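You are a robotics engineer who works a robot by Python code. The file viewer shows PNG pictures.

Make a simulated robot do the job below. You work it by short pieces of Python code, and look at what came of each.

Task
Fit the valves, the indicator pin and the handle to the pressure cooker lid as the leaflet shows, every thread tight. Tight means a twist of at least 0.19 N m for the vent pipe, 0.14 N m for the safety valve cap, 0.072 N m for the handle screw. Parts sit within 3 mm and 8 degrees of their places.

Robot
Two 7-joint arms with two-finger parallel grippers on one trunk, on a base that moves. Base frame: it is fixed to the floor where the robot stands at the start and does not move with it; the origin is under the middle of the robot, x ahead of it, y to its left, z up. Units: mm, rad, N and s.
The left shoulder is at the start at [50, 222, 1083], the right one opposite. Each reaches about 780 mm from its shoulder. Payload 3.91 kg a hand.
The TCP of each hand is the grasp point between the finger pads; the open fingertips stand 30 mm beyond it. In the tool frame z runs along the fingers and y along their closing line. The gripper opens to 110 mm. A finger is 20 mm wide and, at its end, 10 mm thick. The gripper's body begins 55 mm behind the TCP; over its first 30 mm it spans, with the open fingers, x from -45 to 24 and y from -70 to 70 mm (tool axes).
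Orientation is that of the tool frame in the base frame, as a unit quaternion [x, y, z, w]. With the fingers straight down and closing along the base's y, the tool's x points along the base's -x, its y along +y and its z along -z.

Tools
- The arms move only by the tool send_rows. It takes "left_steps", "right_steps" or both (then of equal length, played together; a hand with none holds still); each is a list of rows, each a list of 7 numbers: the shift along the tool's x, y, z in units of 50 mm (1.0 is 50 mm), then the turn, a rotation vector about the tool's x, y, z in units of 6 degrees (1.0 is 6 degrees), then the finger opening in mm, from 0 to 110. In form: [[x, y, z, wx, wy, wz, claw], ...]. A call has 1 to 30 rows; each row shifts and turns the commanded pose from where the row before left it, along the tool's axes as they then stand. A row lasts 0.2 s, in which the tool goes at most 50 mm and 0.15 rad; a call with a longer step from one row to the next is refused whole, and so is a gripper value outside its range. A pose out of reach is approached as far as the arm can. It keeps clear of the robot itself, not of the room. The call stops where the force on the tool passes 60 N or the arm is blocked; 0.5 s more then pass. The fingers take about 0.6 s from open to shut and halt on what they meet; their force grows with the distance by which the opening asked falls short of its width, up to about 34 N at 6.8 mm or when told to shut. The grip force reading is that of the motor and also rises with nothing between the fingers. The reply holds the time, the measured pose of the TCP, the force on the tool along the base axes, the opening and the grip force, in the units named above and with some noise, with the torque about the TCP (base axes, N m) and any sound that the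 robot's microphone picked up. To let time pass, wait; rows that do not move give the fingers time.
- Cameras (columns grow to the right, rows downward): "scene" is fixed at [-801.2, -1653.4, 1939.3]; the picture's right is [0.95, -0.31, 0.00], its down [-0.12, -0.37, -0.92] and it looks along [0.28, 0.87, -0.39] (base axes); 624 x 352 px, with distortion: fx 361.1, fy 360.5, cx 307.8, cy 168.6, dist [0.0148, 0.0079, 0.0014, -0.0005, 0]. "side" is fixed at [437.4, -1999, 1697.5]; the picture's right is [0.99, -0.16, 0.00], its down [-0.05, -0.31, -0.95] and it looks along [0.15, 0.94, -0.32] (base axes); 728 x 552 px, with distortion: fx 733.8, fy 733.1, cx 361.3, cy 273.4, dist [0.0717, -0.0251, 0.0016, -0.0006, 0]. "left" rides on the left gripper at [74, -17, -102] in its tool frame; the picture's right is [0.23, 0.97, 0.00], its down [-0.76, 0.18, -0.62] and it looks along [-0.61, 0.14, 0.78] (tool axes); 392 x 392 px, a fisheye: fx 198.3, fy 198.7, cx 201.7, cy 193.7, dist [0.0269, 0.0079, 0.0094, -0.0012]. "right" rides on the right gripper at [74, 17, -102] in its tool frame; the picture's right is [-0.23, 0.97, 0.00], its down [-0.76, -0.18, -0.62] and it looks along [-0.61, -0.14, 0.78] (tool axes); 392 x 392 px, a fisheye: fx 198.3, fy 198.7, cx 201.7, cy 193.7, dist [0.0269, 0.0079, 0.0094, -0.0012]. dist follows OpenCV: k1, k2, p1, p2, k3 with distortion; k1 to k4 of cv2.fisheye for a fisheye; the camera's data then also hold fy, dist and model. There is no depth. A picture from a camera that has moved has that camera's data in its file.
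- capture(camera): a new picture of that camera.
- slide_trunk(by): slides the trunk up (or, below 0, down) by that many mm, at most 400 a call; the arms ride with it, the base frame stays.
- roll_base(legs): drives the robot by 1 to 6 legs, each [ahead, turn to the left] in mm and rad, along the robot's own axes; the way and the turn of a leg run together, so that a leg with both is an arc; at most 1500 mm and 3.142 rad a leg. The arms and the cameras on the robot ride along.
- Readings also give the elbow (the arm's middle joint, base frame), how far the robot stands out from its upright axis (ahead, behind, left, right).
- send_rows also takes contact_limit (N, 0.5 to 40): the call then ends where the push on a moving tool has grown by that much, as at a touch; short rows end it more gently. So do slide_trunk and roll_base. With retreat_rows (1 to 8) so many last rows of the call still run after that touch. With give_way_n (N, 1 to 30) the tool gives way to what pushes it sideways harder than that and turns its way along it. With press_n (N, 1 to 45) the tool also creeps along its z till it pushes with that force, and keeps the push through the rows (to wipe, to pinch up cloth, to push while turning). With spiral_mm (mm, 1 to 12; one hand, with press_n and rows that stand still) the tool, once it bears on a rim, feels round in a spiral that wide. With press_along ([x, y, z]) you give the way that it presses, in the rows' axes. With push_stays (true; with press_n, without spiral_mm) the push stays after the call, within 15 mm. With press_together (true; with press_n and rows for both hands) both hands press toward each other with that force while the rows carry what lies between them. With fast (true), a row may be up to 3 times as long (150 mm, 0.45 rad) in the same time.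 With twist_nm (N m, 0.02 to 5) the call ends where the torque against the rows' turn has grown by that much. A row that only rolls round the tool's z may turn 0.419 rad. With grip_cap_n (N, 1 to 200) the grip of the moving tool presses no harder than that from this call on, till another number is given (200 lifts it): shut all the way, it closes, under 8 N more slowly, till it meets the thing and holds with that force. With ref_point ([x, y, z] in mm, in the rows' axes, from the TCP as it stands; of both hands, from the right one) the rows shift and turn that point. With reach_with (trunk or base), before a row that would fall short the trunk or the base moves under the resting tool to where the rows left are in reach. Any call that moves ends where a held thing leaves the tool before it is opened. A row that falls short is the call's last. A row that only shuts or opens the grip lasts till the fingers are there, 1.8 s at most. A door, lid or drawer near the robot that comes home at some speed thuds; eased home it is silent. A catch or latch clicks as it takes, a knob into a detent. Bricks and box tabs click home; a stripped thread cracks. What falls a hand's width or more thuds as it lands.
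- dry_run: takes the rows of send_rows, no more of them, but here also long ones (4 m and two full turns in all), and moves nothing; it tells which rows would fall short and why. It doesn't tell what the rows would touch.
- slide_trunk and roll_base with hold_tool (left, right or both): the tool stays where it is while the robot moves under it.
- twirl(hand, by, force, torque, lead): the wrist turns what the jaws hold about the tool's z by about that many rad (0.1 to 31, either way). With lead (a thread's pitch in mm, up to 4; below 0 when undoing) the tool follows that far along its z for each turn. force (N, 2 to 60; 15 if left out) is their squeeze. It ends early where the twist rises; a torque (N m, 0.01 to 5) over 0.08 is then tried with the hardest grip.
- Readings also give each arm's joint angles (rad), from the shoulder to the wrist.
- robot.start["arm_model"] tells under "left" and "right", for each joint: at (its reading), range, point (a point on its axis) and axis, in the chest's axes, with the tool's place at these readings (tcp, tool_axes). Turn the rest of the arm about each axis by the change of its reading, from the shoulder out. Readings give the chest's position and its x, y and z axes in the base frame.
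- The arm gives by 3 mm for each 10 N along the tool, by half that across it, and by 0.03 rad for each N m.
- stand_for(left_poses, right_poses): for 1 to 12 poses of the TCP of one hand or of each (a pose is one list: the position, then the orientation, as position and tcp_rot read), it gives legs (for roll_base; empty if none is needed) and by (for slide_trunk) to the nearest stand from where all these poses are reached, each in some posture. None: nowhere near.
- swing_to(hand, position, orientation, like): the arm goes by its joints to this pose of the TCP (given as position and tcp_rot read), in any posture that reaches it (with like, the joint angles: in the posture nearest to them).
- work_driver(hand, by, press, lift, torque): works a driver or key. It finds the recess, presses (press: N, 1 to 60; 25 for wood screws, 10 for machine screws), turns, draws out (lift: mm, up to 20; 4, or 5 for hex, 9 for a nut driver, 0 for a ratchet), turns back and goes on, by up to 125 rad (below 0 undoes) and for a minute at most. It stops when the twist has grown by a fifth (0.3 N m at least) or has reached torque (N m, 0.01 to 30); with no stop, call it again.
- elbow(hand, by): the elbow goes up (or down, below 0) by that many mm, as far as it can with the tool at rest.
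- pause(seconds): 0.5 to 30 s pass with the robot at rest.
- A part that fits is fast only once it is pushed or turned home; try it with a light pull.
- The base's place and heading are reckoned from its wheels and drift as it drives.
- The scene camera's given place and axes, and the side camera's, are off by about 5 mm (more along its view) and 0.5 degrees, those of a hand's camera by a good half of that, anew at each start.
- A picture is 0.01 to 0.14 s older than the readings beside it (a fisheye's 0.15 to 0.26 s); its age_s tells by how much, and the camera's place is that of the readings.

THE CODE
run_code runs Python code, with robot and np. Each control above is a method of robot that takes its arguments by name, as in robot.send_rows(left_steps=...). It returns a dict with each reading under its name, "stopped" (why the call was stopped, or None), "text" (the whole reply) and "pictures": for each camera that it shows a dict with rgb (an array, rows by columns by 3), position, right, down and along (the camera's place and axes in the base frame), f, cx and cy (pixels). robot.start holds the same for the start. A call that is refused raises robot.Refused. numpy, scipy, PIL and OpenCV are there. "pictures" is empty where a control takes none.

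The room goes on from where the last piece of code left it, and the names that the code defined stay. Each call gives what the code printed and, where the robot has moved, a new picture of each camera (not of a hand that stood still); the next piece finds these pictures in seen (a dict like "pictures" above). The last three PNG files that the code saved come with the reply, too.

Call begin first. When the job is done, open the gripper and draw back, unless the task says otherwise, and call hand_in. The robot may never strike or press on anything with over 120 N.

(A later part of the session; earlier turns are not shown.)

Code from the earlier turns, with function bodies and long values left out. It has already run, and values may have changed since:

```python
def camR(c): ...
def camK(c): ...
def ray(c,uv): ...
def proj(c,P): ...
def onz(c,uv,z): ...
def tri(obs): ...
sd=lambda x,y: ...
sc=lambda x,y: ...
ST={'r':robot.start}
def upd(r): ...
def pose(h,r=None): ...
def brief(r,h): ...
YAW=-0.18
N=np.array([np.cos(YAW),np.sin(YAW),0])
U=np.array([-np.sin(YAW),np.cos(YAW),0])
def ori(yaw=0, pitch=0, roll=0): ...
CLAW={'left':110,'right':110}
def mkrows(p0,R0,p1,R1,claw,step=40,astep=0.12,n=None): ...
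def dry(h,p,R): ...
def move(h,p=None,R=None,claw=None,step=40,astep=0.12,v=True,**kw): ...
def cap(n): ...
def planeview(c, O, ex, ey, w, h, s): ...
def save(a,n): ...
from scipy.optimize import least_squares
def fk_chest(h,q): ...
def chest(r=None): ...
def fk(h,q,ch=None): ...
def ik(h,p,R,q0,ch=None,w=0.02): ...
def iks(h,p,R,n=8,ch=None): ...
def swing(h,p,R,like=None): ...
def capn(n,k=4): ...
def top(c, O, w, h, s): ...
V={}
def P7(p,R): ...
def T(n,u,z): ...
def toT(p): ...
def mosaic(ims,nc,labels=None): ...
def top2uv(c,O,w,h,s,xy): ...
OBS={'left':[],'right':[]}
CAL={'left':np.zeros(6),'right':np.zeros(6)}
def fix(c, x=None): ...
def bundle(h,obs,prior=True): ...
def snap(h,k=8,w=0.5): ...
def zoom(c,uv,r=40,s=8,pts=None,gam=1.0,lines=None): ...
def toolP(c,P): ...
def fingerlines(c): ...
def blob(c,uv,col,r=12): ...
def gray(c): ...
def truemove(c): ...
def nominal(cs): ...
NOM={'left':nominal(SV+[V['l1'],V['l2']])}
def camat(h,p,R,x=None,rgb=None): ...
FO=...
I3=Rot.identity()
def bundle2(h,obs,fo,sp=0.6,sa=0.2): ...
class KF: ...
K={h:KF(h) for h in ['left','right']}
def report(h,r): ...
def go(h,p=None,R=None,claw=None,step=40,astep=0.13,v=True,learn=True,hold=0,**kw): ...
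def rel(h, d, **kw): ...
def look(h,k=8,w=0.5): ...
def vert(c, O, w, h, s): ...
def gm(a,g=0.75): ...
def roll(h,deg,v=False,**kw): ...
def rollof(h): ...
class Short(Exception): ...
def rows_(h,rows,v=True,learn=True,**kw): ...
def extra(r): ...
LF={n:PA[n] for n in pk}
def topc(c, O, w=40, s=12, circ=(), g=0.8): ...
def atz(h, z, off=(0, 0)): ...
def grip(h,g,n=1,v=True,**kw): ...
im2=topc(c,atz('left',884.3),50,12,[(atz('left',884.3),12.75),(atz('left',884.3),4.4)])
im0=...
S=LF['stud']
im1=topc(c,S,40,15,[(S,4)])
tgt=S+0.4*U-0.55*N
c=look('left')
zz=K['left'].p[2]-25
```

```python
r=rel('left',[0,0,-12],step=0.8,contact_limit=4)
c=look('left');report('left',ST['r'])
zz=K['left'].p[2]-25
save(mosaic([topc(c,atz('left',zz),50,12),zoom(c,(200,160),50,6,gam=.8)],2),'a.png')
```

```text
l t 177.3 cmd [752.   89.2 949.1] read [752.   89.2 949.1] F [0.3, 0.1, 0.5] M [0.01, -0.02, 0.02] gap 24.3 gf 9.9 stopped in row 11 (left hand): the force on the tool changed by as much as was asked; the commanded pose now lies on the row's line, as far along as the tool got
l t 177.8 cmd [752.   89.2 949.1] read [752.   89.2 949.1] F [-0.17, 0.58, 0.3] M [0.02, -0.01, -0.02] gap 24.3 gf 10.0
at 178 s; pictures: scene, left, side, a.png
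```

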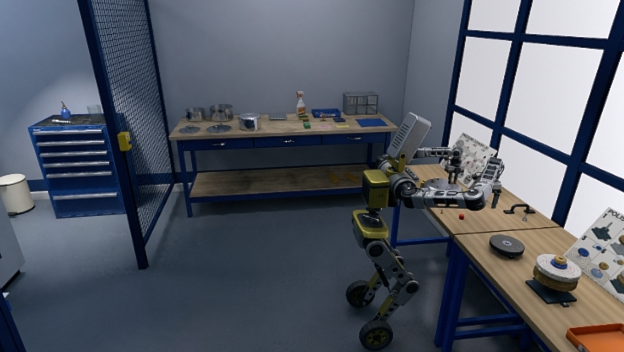

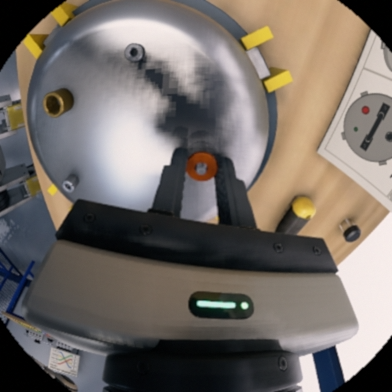

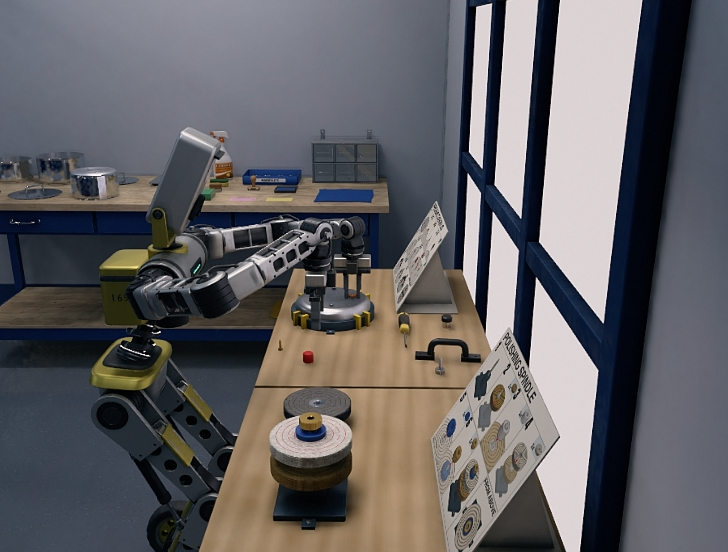

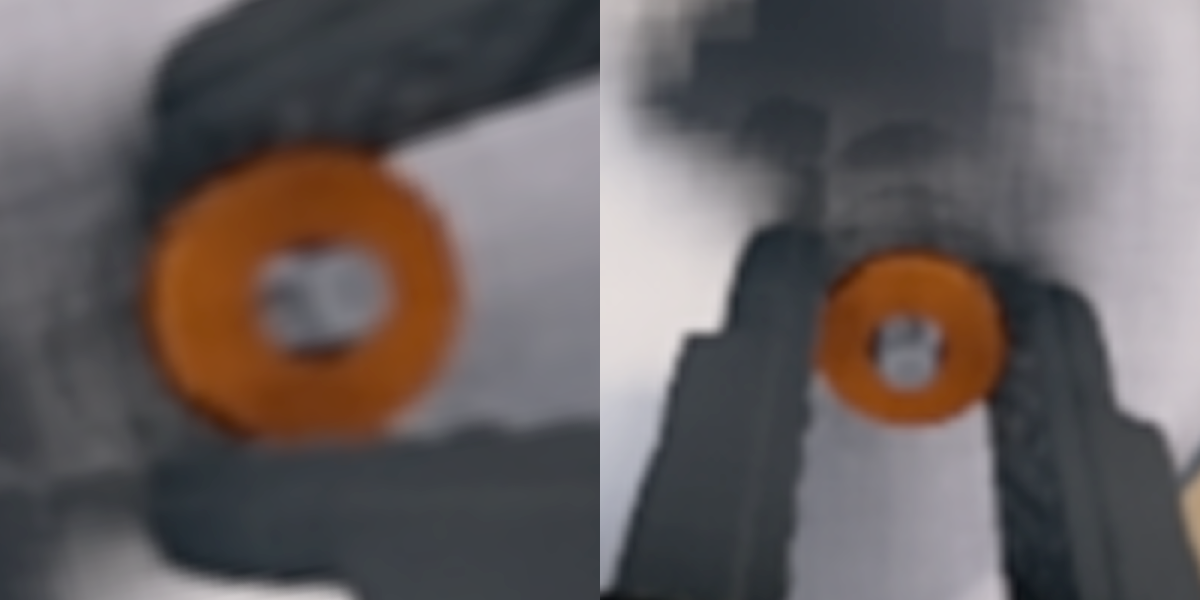

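```python
grip('left',36)
rel('left',[0,0,40],step=10)
c=look('left');im=topc(c,np.r_[S[:2],924],50,12,[(np.r_[S[:2],924],12.75)])
go('left',[700,200,1060],ori(0,0,45),v=False)
go('left',[560,330,1080],ori(0,0,0),claw=60,v=False)
# right fingers
K['right'].reset()
RF=[]
for g in [110,40,20,8]:
    grip('right',g,v=False);RF.append(snap('right'))
NOM['right']=nominal(RF+[V['r1']]);print(NOM['right'][0],NOM['right'][1].as_matrix().T.round(4).tolist(),[c['gap'] for c in RF])
save(im,'a.png')
save(mosaic([zoom(RF[0],(127,182),25,9,gam=.6),zoom(RF[0],(268,152),25,9,gam=.6)]+[zoom(c,(198,163),35,9,gam=0.6) for c in RF[1:]],2),'b.png')
```

```text
l t 178.4 cmd [752.   89.2 949.1] read [752.   89.2 949.2] F [-0.27, 0.44, 0.3] M [0.0, 0.0, -0.01] gap 36.4 gf 0.1 
l t 179.6 cmd [752.   89.2 989.1] read [751.2  87.5 989.7] F [-0.4, -1.3, 0.7] M [-0.02, 0.01, 0.03] gap 36.4 gf 0.1 
l t 184.0 cmd [ 575.1  315.7 1077.7] read [ 575.1  315.7 1077.7] F [-0.2, -0.7, -0.1] M [0.03, 0.02, 0.01] gap 60.1 gf 0.1 left hand out of reach, approached as far as the arm can: row 7 (row 7: joint 1, 6 at its end (1 is at the shoulder); short by 21.0 mm and 0.087 rad)
Traceback (most recent call last):
  File "code31", line 6, in <module>
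    go('left',[560,330,1080],ori(0,0,0),claw=60,v=False)
    ~~^^^^^^^^^^^^^^^^^^^^^^^^^^^^^^^^^^^^^^^^^^^^^^^^^^
  File "code20", line 50, in go
    r=rows_(h,rows[:30],v=v and len(rows)<=30,learn=learn,**kw);rows=rows[30:]
  File "code24", line 16, in rows_
    if short:raise Short()
             ^^^^^^^^^^^^^
Short
at 184 s; pictures: scene, left, side
```

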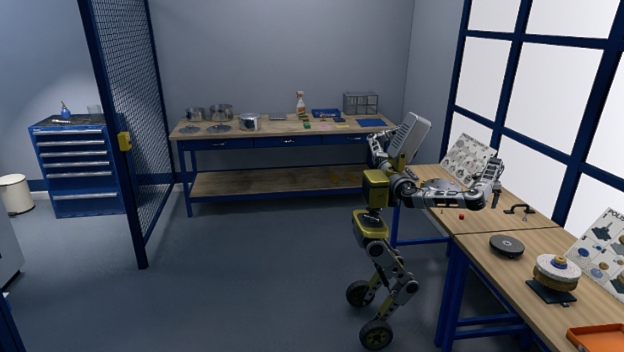

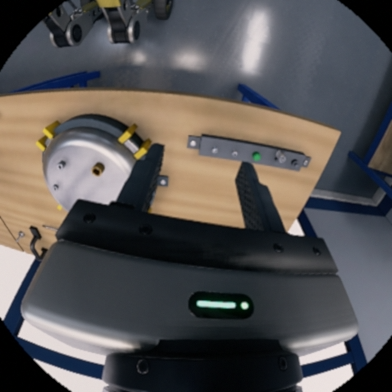

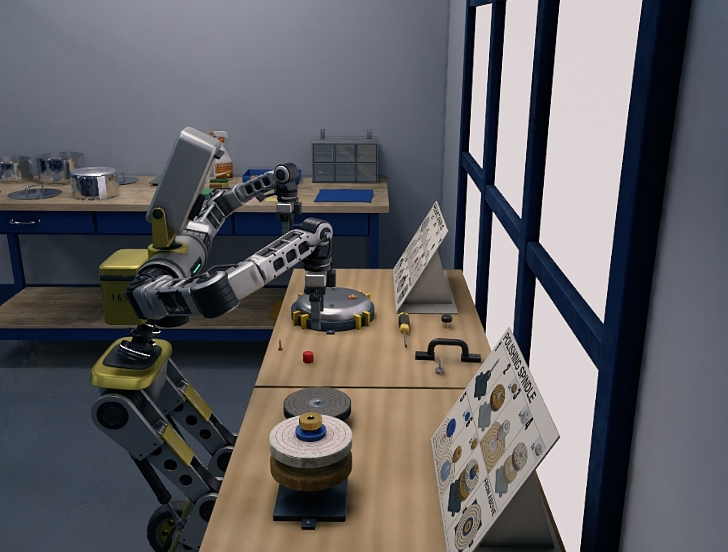

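```python
K['right'].reset()
RF=[]
for g in [110,40,20,8]:
    grip('right',g,v=False);RF.append(snap('right'))
NOM['right']=nominal(RF+[V['r1']]);print(NOM['right'][0],NOM['right'][1].as_matrix().T.round(4).tolist(),[c['gap'] for c in RF])
save(im,'a.png')
save(mosaic([zoom(RF[0],(127,182),25,9,gam=.6),zoom(RF[0],(268,152),25,9,gam=.6)]+[zoom(c,(198,163),35,9,gam=0.6) for c in RF[1:]],2),'b.png')
print(ST['r']['left_joint angles'])
```

```text
[  74.35   17.56 -101.97] [[-0.226, 0.9741, 0.0001], [-0.7612, -0.1766, -0.6241], [-0.6079, -0.1411, 0.7814]] [109.7, 39.8, 19.7, 7.6]
[2.936, 1.415, -2.402, 1.894, 1.915, -2.016, 0.391]
at 188 s; pictures: scene, right, side, a.png, b.png
```

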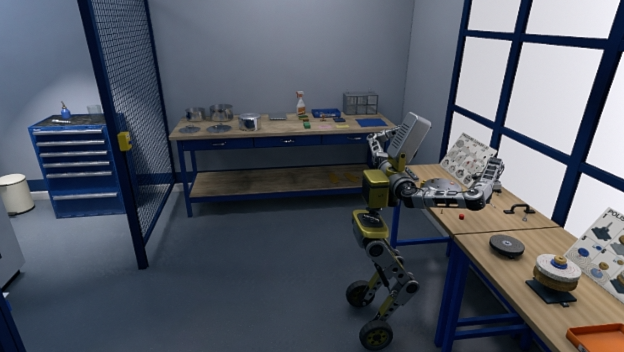

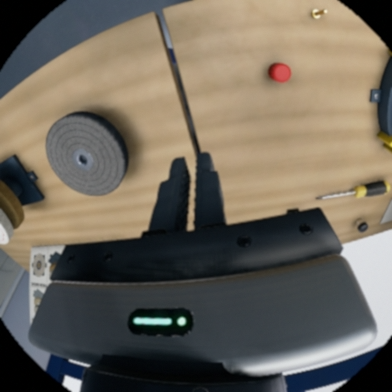

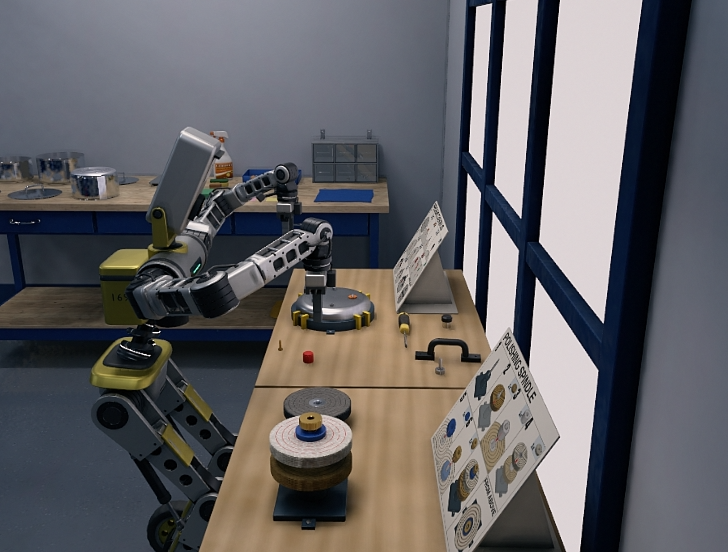

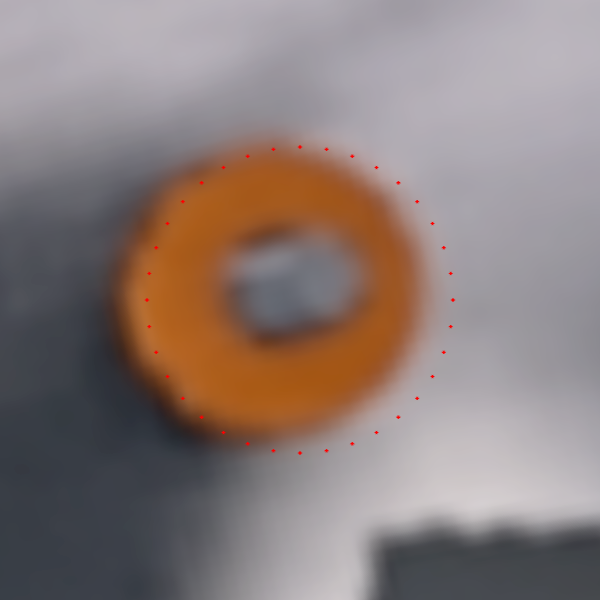

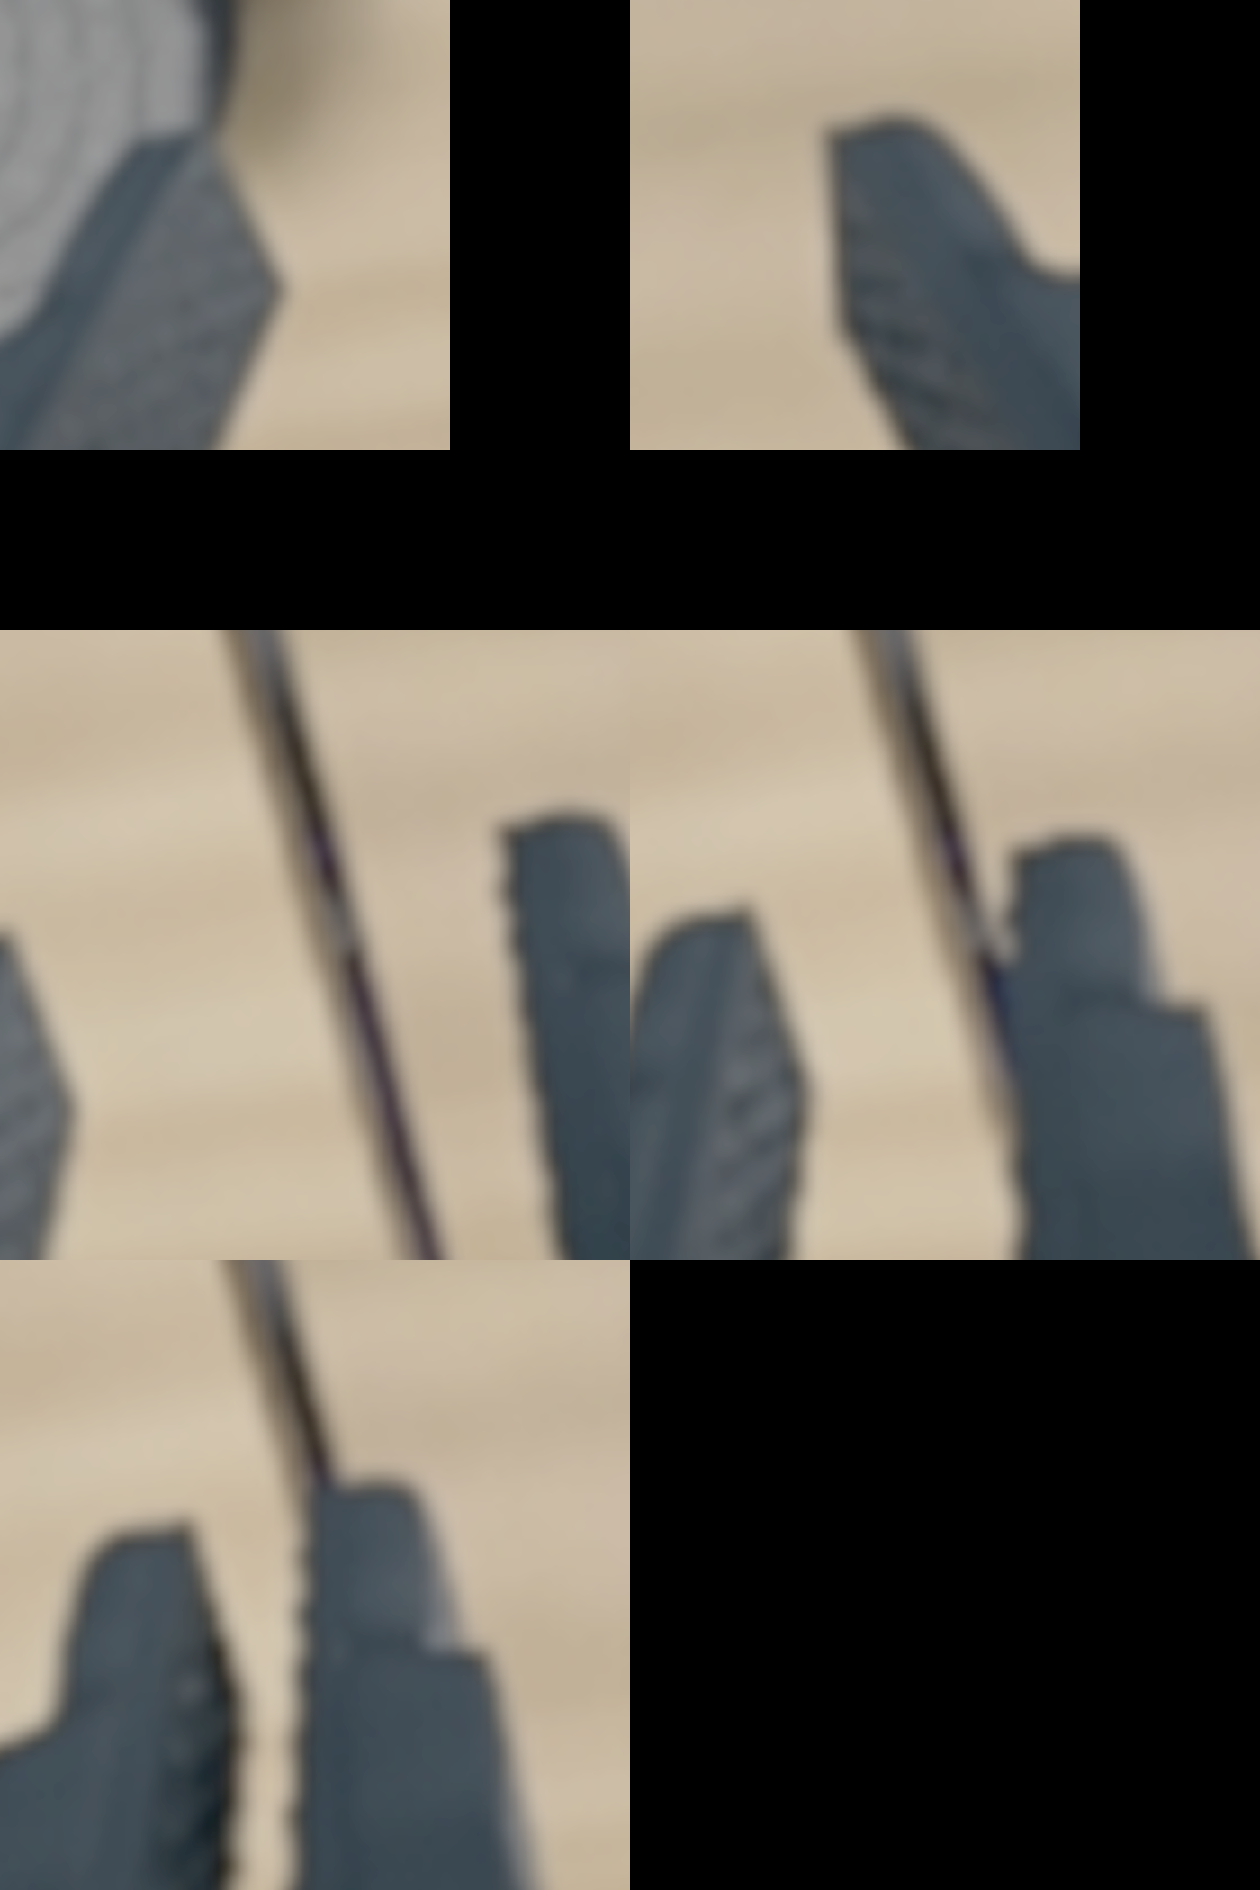

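```python
FO['right']=[(109.7,-1,1,(125.1,170.8)),(109.7,-1,-1,(133.6,188.8)),(109.7,1,1,(264.2,140.8)),(109.7,1,-1,(265.9,162.7)),(39.8,-1,1,(163.4,160.9)),(39.8,-1,-1,(171.2,180.7)),(39.8,1,1,(217.8,149.2)),(19.7,-1,1,(175.7,157.9)),(19.7,-1,-1,(182.9,178.7)),(19.7,1,1,(205,152)),(7.6,-1,1,(183.7,156.2)),(7.6,-1,-1,(190.1,178.7))]
def f(x):
    cc=camat('right',np.zeros(3),I3,x)
    return np.r_[np.ravel([proj(cc,[sx*9.35,sy*(g/2+1.34),30.1])-uv for g,sy,sx,uv in FO['right']])/0.35,x[:3]/2.5,x[3:]/0.3]
s=least_squares(f,np.zeros(6),loss='soft_l1');print(s.x,s.fun*.35);CAL['right']=s.x
grip('right',110,v=False)
def drive(legs,**kw):
    r=upd(robot.roll_base(legs=legs,**kw))
    for h in K:K[h].reset()
    b=r['robot x, y, heading'];print('base',b,toT([b[0],b[1],0]),np.degrees(b[2]-YAW),extra(r))
    return r
drive([[0,0.785],[110,0],[0,0.26]])
print(ST['r']['text'])
```

```text
[ 6.28 -0.44 -0.98 -0.25  0.06 -0.1 ] [-0.64  0.04 -0.02 -0.21  0.16  0.09 -0.07 -0.27  0.2   0.25 -0.09 -0.09  0.36  0.15  0.28  0.4  -0.06 -0.49 -0.17  0.05 -0.08  0.39 -0.03 -1.95  0.88 -0.06
 -0.14 -0.29  0.07 -0.12]
base [279.3, 26.1, 0.862] [-223.47  330.43    0.  ] 59.702202252631785 
time: 193.6
left_position: [172.0, 534.8, 1076.7]
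left_tcp_rot: [-0.379, 0.926, -0.001, 0.001]
left_force: [-0.3, -0.3, -0.7]
left_moment: [-0.02, 0.01, 0.02]
left_finger_gap: 60.1
left_gripper_force: 0.1
left_joint angles: [2.937, 1.421, -2.402, 1.897, 1.913, -2.014, 0.391]
left_elbow: [-59.9, 420.7, 1134.9]
right_position: [758.8, 220.1, 1062.1]
right_tcp_rot: [-0.417, 0.909, -0.002, 0.002]
right_force: [0.5, 0.2, 0.5]
right_moment: [0.01, -0.03, -0.01]
right_finger_gap: 109.8
right_gripper_force: 0.1
right_joint angles: [1.936, 0.808, -1.532, 1.585, 1.831, -1.868, 0.82]
right_elbow: [768.9, -52.3, 1158.8]
trunk travel left (down, up): [-325.0, 157.0]
robot x, y, heading: [279.3, 26.1, 0.862]
stands out: [505.0, 293.0, 577.0, 487.0]
chest position: [281.1, 27.0, 1083.2]
chest axes: [[0.6506, 0.7594, -0.0001], [-0.7594, 0.6506, -0.0001], [-0.0001, 0.0001, 1.0]]
at 194 s; pictures: scene, right, left, side
```

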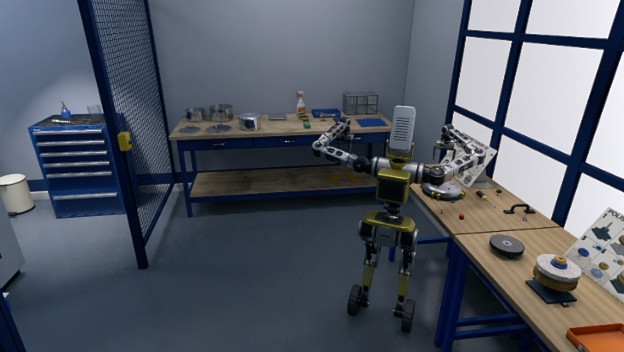

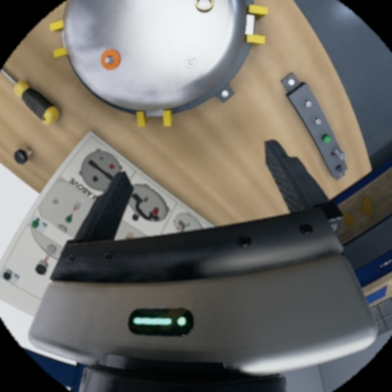

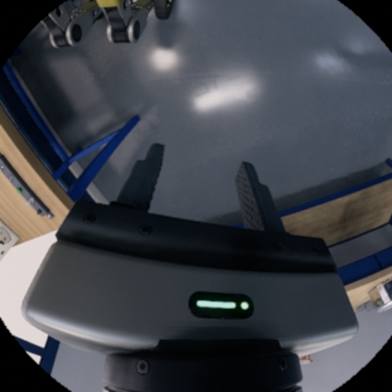

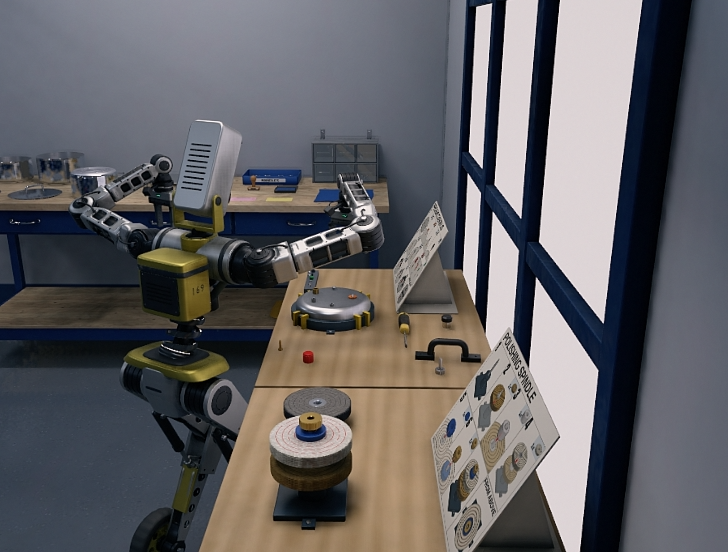

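```python
def allow(r=None):
    r=r or ST['r']
    return [l for l in r['text'].split('\n') if 'joints allow' in l]
def dryto(h,p,R):
    rows=mkrows(K[h].p,K[h].R,np.array(p,float),R,CLAW[h],45,0.14)
    r=robot.dry_run(**{h+'_steps':rows[:30]});t=r['text'];
    if 'every row' not in t:print(t)
    return 'every row' in t
def sgo(h,p=None,R=None,**kw):
    if p is None:p=K[h].p
    if R is None:R=K[h].R
    if not dryto(h,p,R):raise Short()
    return go(h,p,R,**kw)
print(rollof('right'))
RV=[]
for p,R in [(T(215,520,990),ori(60)),(T(230,476,980),ori(0)),(T(200,430,980),ori(-50)),(T(170,476,980),ori(0)),(T(190,540,980),ori(80)),(T(130,520,980),ori(130)),(T(200,500,1030),ori(60))]:
    sgo('right',p,R,v=False);report('right',ST['r']);print(ST['r']['right_joint angles'],ST['r']['right_elbow'],allow());RV.append(look('right'))
save(mosaic([top(c,LF[n],36,36,5) for n in LF for c in RV],len(RV),[n+str(i) for n in LF for i in range(len(RV))]),'a.png')
```

```text
[  0.22  -0.26 -59.6 ]
r t 194.7 cmd [745.02 133.93 989.45] read [745.2 133.6 989.1] F [0.2, 0.4, 0.2] M [0.04, -0.01, 0.01] gap 109.8 gf 0.1 
[1.826, 1.154, -1.543, 1.998, 1.777, -1.759, 0.859] [771.8, -147.2, 1117.6] ["right joints allow a turn about the tool's z of: [2.094, -3.84]"]
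r t 197.4 cmd [751.22  87.93 979.89] read [751.   87.6 979.7] F [-0.6, 0.0, 0.6] M [0.04, 0.01, 0.03] gap 109.8 gf 0.0 
[1.827, 1.318, -1.553, 2.098, 1.765, -1.766, 1.845] [756.8, -193.3, 1108.2] ["right joints allow a turn about the tool's z of: [1.047, -4.712]"]
r t 199.6 cmd [714.02  47.97 979.81] read [714.4  47.5 979.4] F [-0.2, -0.2, -0.3] M [0.02, 0.01, 0.01] gap 109.8 gf 0.1 
[1.833, 1.456, -1.501, 2.295, 1.817, -1.798, 2.784] [740.2, -229.4, 1101.6] ["right joints allow a turn about the tool's z of: [0.175, -5.76]"]
r t 202.0 cmd [692.41  99.23 980.08] read [692.3 100.  980.2] F [0.1, 0.1, -0.2] M [0.01, 0.0, 0.02] gap 109.8 gf 0.0 
[1.859, 1.241, -1.546, 2.248, 1.834, -1.742, 2.073] [762.7, -174.3, 1117.5] ["right joints allow a turn about the tool's z of: [0.873, -5.061]"]
r t 205.0 cmd [723.48 158.36 979.75] read [723.3 158.6 979.3] F [0.2, 0.0, -0.1] M [0.01, 0.02, 0.0] gap 109.8 gf 0.1 
[1.775, 1.058, -1.522, 2.004, 1.765, -1.737, 0.607] [775.1, -118.0, 1118.8] ["right joints allow a turn about the tool's z of: [2.443, -3.491]"]
r t 207.3 cmd [660.76 149.26 979.71] read [660.3 149.3 979. ] F [-0.3, -0.3, -0.5] M [-0.02, 0.02, 0.0] gap 109.8 gf 0.0 
[1.791, 1.019, -1.477, 2.192, 1.834, -1.728, -0.033] [780.8, -108.8, 1119.1] ["right joints allow a turn about the tool's z of: [2.967, -2.967]"]
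r t 210.2 cmd [ 726.23  117.12 1029.63] read [ 726.1  117.2 1028.9] F [-0.2, -0.5, -0.7] M [0.01, 0.01, 0.02] gap 109.8 gf 0.1 
[1.892, 1.164, -1.461, 2.039, 1.878, -1.866, 0.927] [767.4, -156.0, 1126.8] ["right joints allow a turn about the tool's z of: [2.094, -3.84]"]
at 211 s; pictures: scene, right, side, a.png
```

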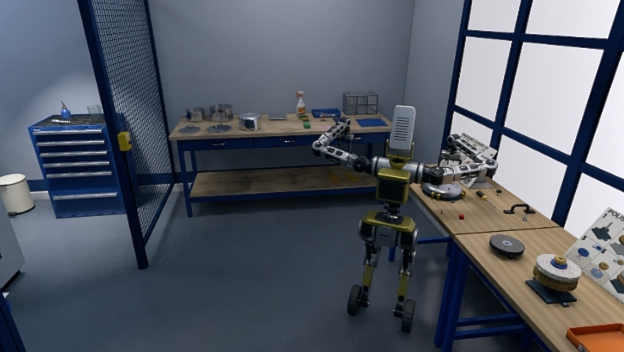

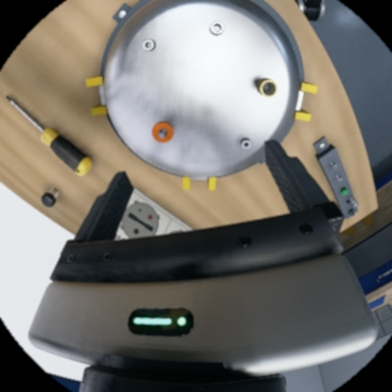

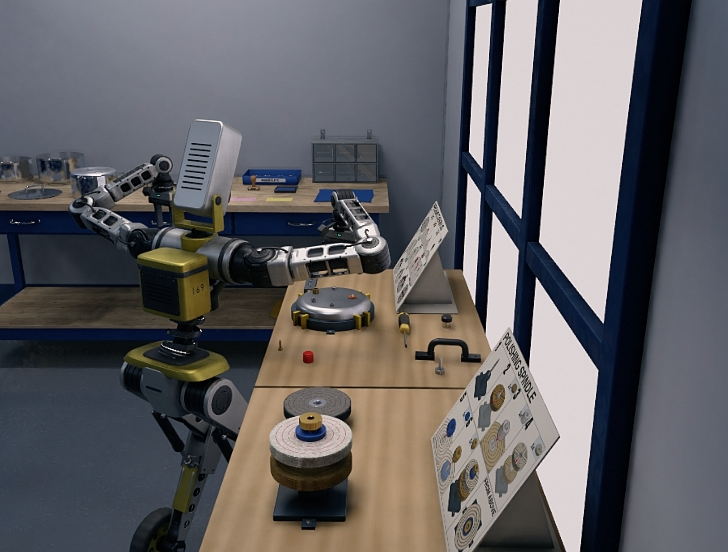

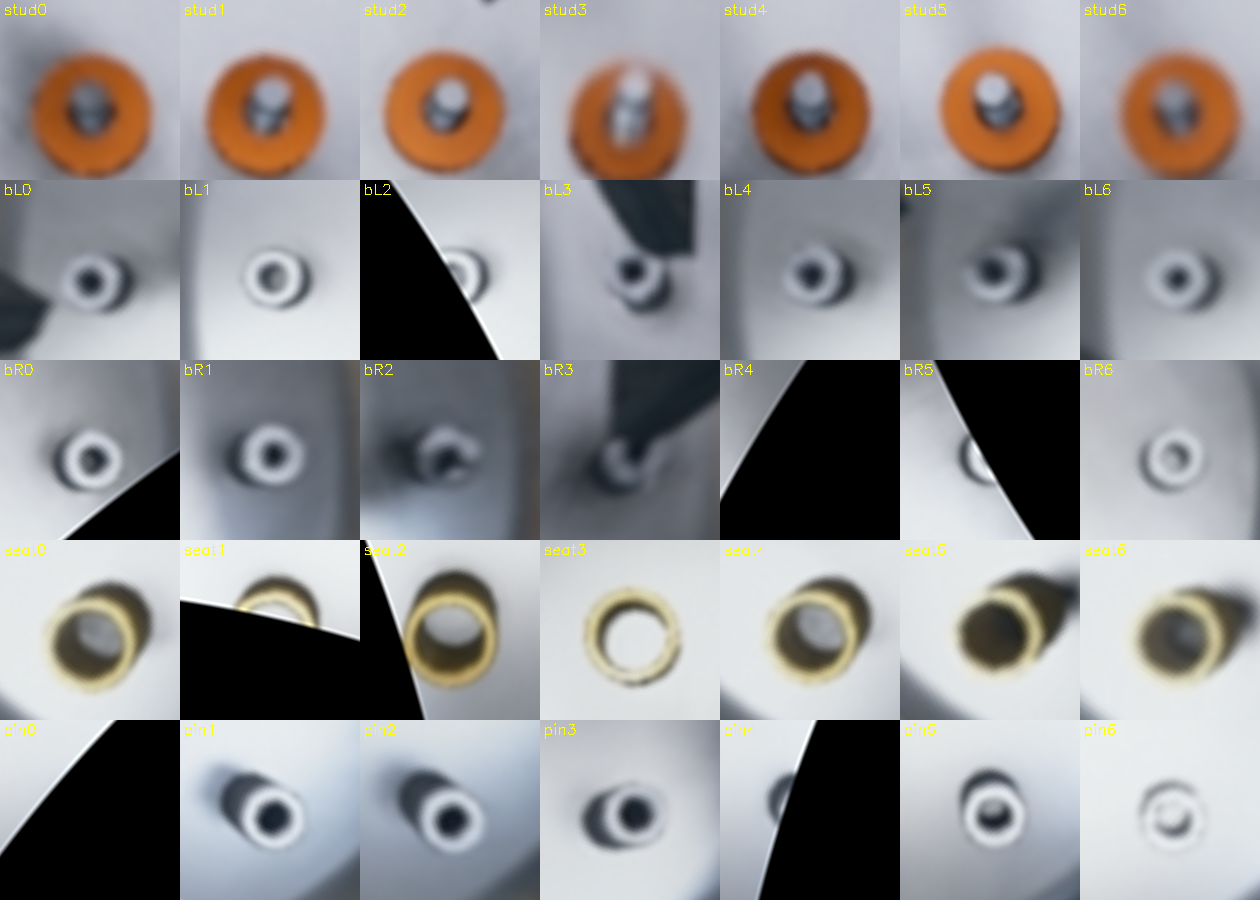

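```python
pk={'stud':{0:(89,99),1:(93,93),2:(92,95),3:(94,85),4:(89,89),5:(93,89),6:(94,96)},
'bL':{0:(90,102),1:(93,97),3:(93,91),4:(92,95),5:(94,92),6:(97,99)},'bR':{0:(93,101),1:(93,95),6:(96,98)},
'seat':{0:(90,103),2:(92,100),3:(93,96),4:(92,97),5:(95,95),6:(96,100)},'pin':{1:(93,98),2:(92,101),3:(95,95),5:(94,95),6:(93,98)}}
OBS['right']=[(RV[i],n,top2uv(RV[i],LF[n],36,36,5,xy)) for n in pk for i,xy in pk[n].items()]
x,LB=bundle2('right',OBS['right'],FO['right'],sp=0.5)
CAL['right']=x
sgo('right',T(330,300,1030),ori(10),v=False);print(ST['r']['right_joint angles'],ST['r']['right_elbow'],allow())
sgo('right',T(468,86,975),ori(0),v=False);print(ST['r']['right_joint angles'],ST['r']['right_elbow'],allow())
c=look('right');VV=[c]
save(top(c,T(468,120,870),240,160,5),'a.png')
```

```text
cal [ 6.14 -1.04 -0.64 -0.06 -0.   -0.07 -0.41  1.22 -0.  ] +- [0.62 0.62 0.71 0.2  0.22 0.12 0.12 0.15 0.49] rms 0.09784271878049369 fing [-0.91 -0.18 -0.03  0.04  0.19 -0.06 -0.06  0.15  0.09  0.02  0.    0.2   0.18 -0.01  0.23  0.17  0.07 -0.19 -0.41 -0.11 -0.09  0.16  0.12 -1.65]
pose dev [0.33 0.31 0.2  0.05 0.03 0.05]
bL [704.02 171.58 926.94] [168.35 549.6  926.94]
bR [677.59  25.86 926.35] [168.43 401.5  926.35]
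pin [628.64  69.68 932.05] [112.43 435.85 932.05]
seat [642.1  144.1  935.25] [112.35 511.47 935.25]
stud [749.61  88.18 931.63] [228.13 475.71 931.63]
[1.438, 1.857, -1.011, 1.951, 1.78, -1.96, 1.018] [660.9, -316.4, 1107.4] ["right joints allow a turn about the tool's z of: [1.92, -4.014]"]
[1.189, 2.012, -1.185, 1.175, 1.698, -1.67, 0.237] [629.8, -335.3, 1135.2] ["right joints allow a turn about the tool's z of: [2.793, -3.142]"]
at 216 s; pictures: scene, right, side, a.png
```

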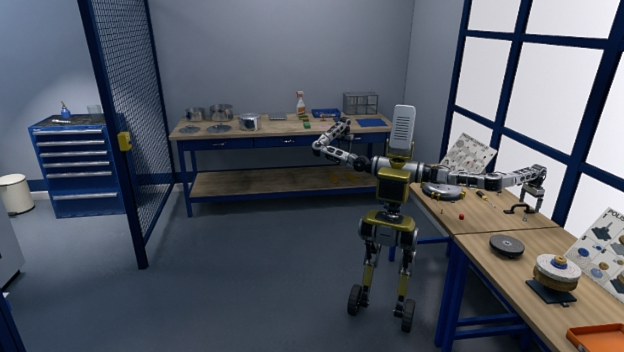

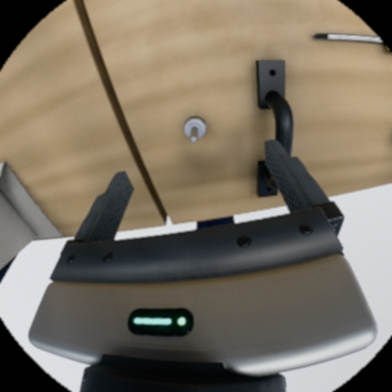

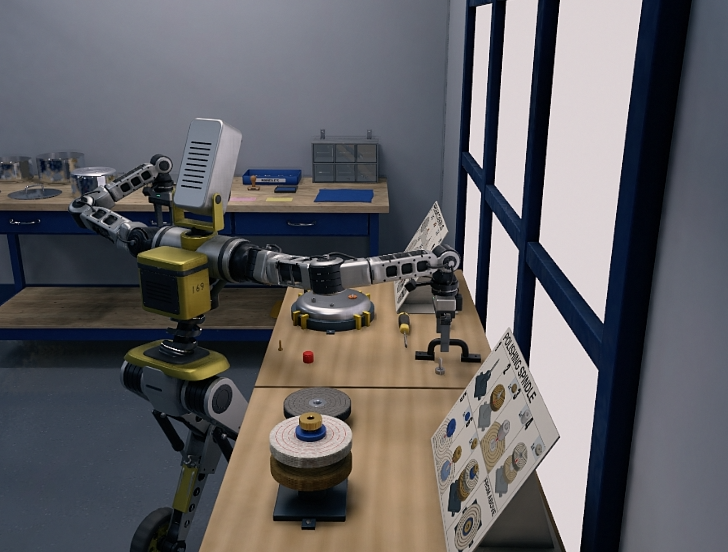

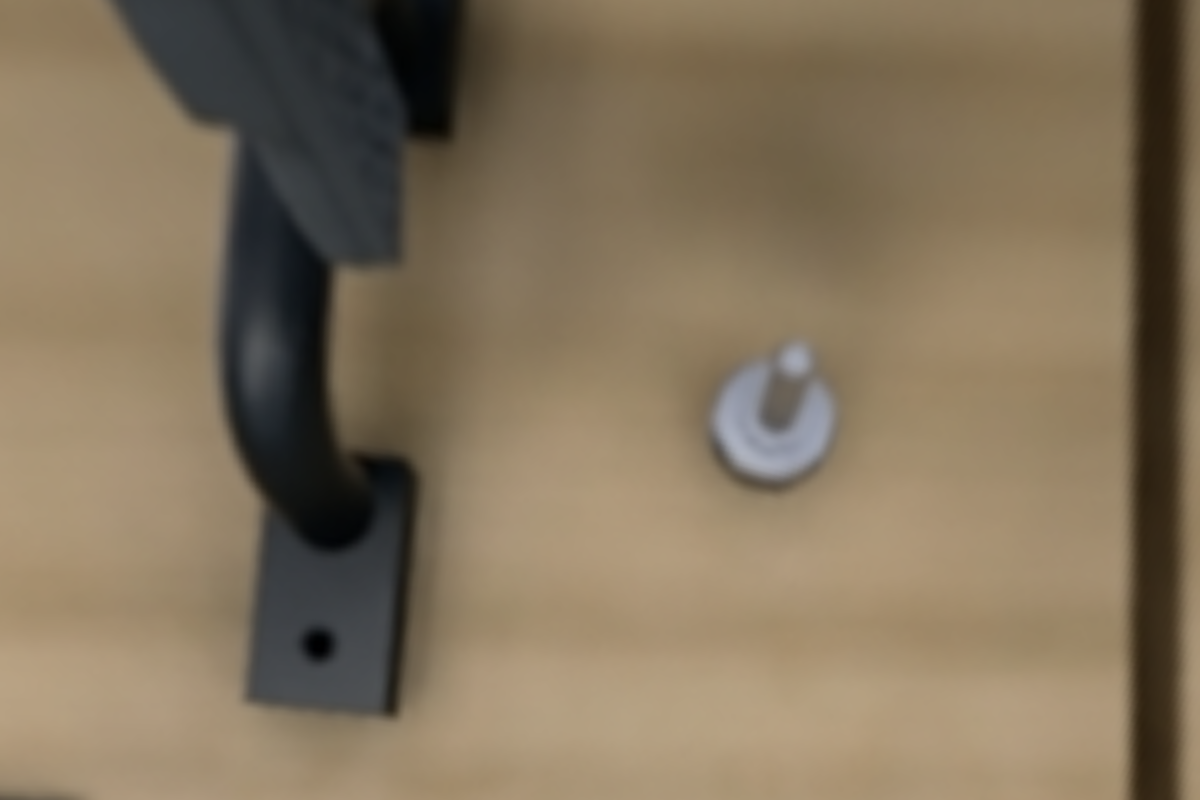

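```python
VP=T(462.5,85.5,870)
for p,R in [(T(500,86,950),ori(0)),(T(463,86,945),ori(90)),(T(463,86,945),ori(-60)),(T(470,86,960),ori(0,40))]:
    if np.degrees((K['right'].R.inv()*R).magnitude())>100: sgo('right',p,ori(10),v=False)
    sgo('right',p,R,claw=45,v=False);report('right',ST['r']);VV.append(look('right'))
save(mosaic([gm(top(c,VP+[0,0,3],60,60,7)) for c in VV]+[gm(vert(VV[-1],VP+[0,0,10],60,60,7))],3,range(6)),'a.png')
```

```text
r t 216.4 cmd [ 947.3  -343.69  950.53] read [ 947.1 -343.2  951.4] F [0.8, 0.9, -1.0] M [-0.01, 0.03, -0.05] gap 45.1 gf 0.1 
r t 219.8 cmd [ 910.64 -337.18  945.32] read [ 910.1 -336.9  945.9] F [-0.2, -0.4, 0.2] M [0.0, 0.0, 0.01] gap 45.1 gf 0.1 
r t 225.1 cmd [ 910.94 -336.96  945.27] read [ 911.  -336.1  945.9] F [-0.2, -0.2, 0.9] M [0.0, -0.01, 0.01] gap 45.1 gf 0.1 
r t 228.0 cmd [ 917.56 -338.36  960.11] read [ 916.9 -337.9  960.4] F [0.5, 0.1, 0.3] M [0.03, 0.03, 0.0] gap 45.1 gf 0.1
at 228 s; pictures: scene, right, side, a.png
```

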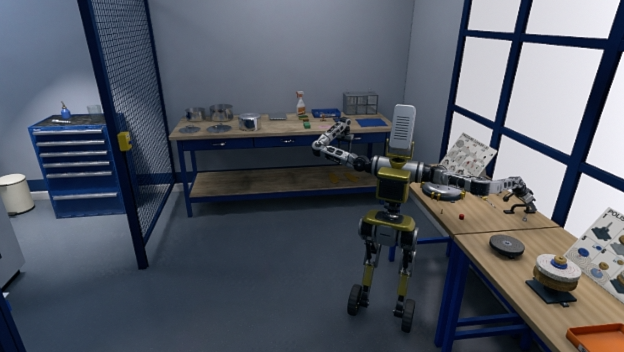

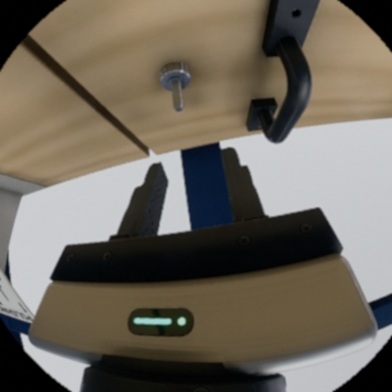

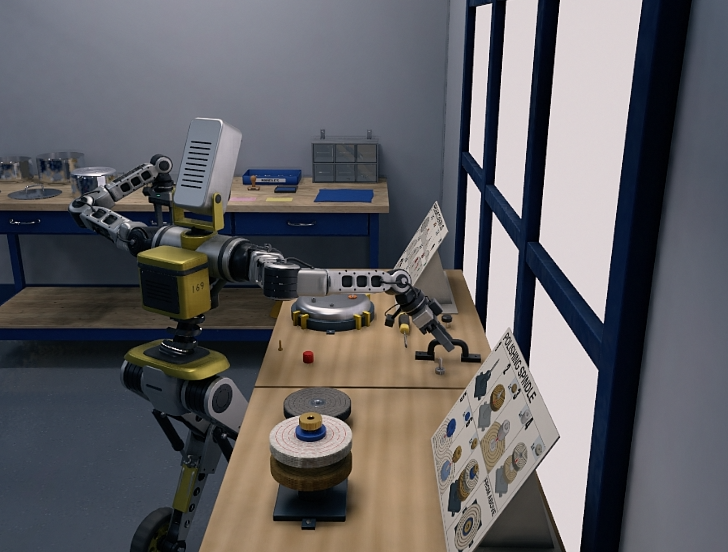

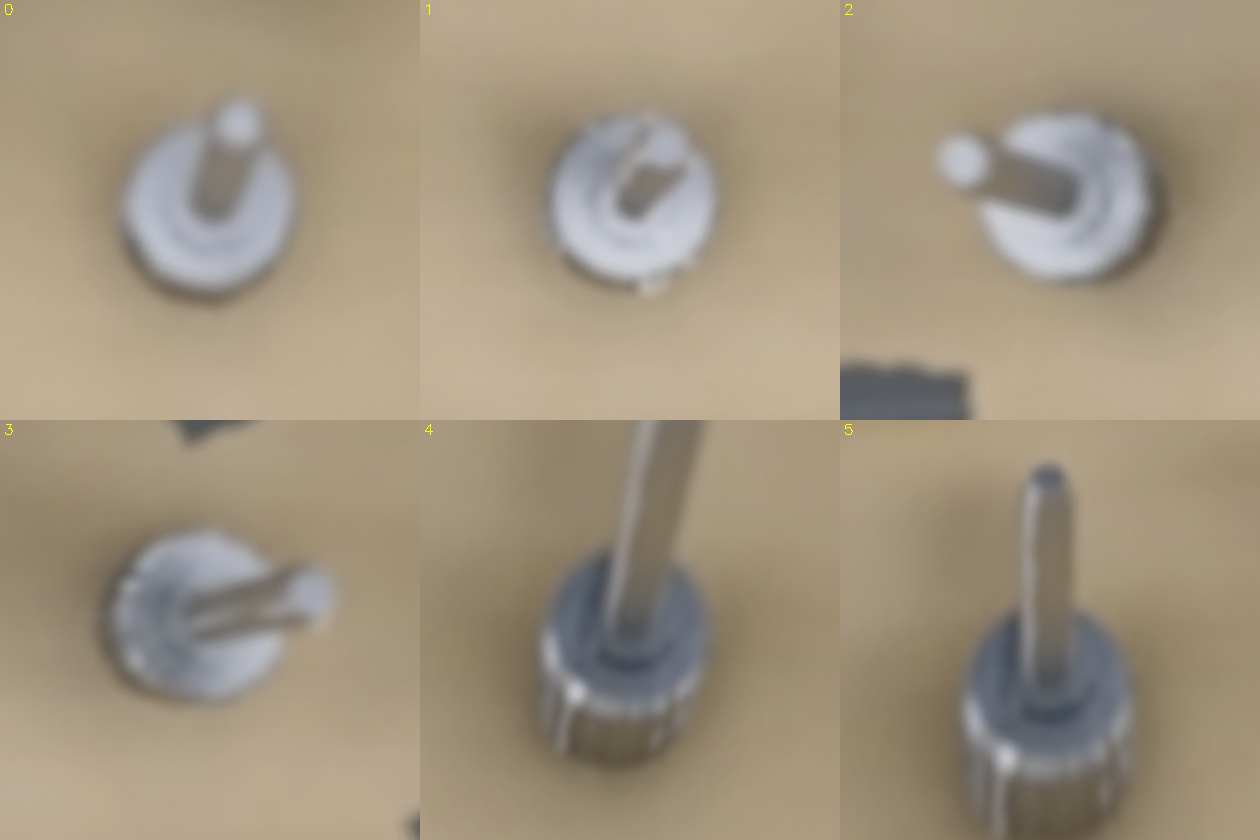

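```python
def tritop(views,O,w,s,picks):
    P,res=tri([(views[i],top2uv(views[i],O,w,w,s,xy)) for i,xy in picks.items()]);print(P,toT(P),np.array(res).tolist());return P
VB=tritop(VV,VP+[0,0,3],60,7,{0:(210,205),1:(213,198),2:(225,196),3:(200,195),4:(207,210)})
VT=tritop(VV,VP+[0,0,3],60,7,{0:(238,123),1:(245,146),2:(124,160),3:(309,175)})
v=(VB+VT)/2
sgo('right',[v[0],v[1],960],ori(0),v=False)
sgo('right',[v[0],v[1],915],ori(0),claw=40,step=15)
c=look('right')
save(topc(c,VB,50,12,[(atz('right',VB[2]),12),(atz('right',VT[2]),3.5)]),'a.png')
```

```text
[ 912.58 -338.64  869.64] [464.88  84.96 869.64] [[0.1, 0.5], [0.5, -0.1], [0.1, 0.3], [-0.2, 0.4], [-0.5, -0.6]]
[ 912.37 -338.67  899.01] [464.68  84.89 899.01] [[-0.1, 0.2], [0.1, -0.3], [0.4, -0.1], [0.4, 0.1]]
r t 231.3 cmd [ 912.67 -338.51  914.98] read [ 913.3 -338.   914.9] F [0.5, -0.4, 0.2] M [0.02, 0.01, 0.04] gap 40.2 gf 0.1
at 232 s; pictures: scene, right, side, a.png
```

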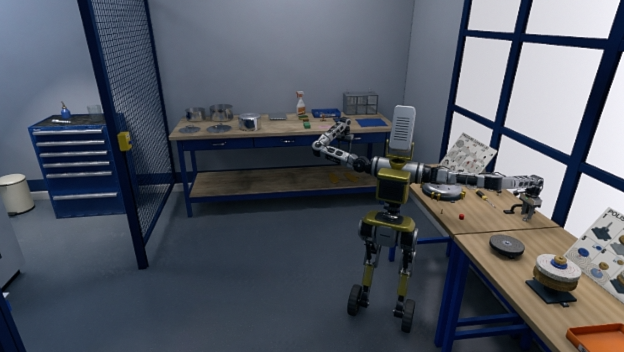

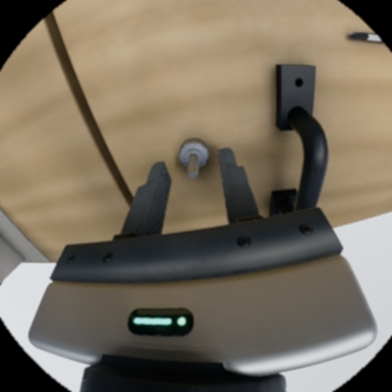

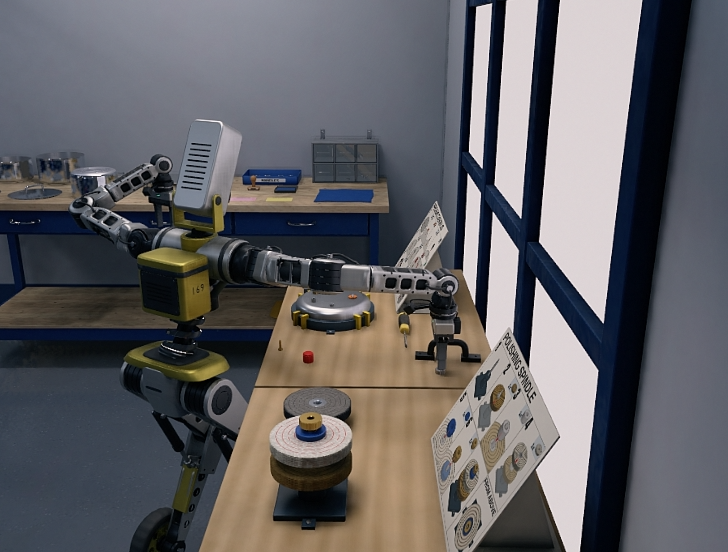

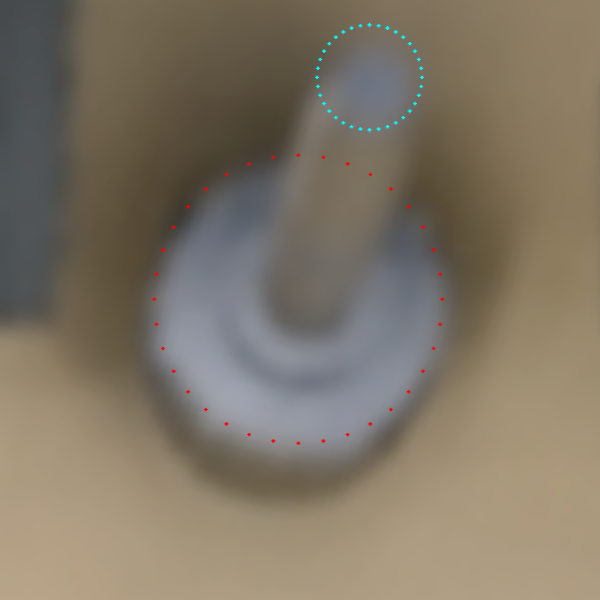

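```python
rel('right',-0.7*N-0.15*U+[0,0,894-K['right'].p[2]],step=6,contact_limit=5)
def touch(h,dz,lim=3,step=0.8,v=True):
    # straight down till contact; keeps the xy dead reckoning
    p0=K[h].p.copy();R0=K[h].R;P0=K[h].P.copy()
    r=rel(h,[0,0,-dz],step=step,contact_limit=lim,v=v)
    if r['stopped']:
        K[h].p[:2]=p0[:2];K[h].R=R0;K[h].P=P0;K[h].P[2,2]=0.4
    return r
r=touch('right',8,3.5)
rel('right',[0,0,3],v=False);rel('right',[0,0,-1.5])
c=look('right');zb=K['right'].p[2]-30-1.5+10
im1=topc(c,atz('right',zb),50,12,[(atz('right',zb),12),(atz('right',zb+29.4),3.5)])
grip('right',0,grip_cap_n=25)
c=look('right');report('right',ST['r'])
im2=topc(c,atz('right',zb),50,12,[(atz('right',zb),12),(atz('right',zb+29.4),3.5)])
save(mosaic([im1,im2],2),'a.png')
```

```text
r t 233.0 cmd [ 911.95 -338.53  894.  ] read [ 911.8 -338.7  895. ] F [-0.9, 0.3, -0.2] M [0.0, 0.0, 0.02] gap 40.2 gf 0.0 
r t 235.3 cmd [ 912.5 -338.1  890. ] read [ 912.5 -338.1  890. ] F [-0.7, 0.1, 0.7] M [0.01, 0.03, -0.02] gap 40.2 gf 0.0 stopped in row 9 (right hand): the force on the tool changed by as much as was asked; the commanded pose now lies on the row's line, as far along as the tool got
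r t 236.3 cmd [ 911.95 -338.53  891.5 ] read [ 912.4 -340.2  891.9] F [1.7, -0.3, -0.6] M [-0.01, -0.03, -0.02] gap 40.2 gf 0.0 
r t 238.2 cmd [ 911.95 -338.53  891.5 ] read [ 912.5 -339.8  891.7] F [0.17, 0.03, -0.09] M [-0.01, 0.0, 0.01] gap 23.6 gf 20.3 
r t 238.7 cmd [ 911.95 -338.53  891.5 ] read [ 912.5 -339.8  891.7] F [-0.03, 0.26, 0.14] M [0.01, 0.0, 0.0] gap 23.6 gf 20.4
at 239 s; pictures: scene, right, side, a.png
```

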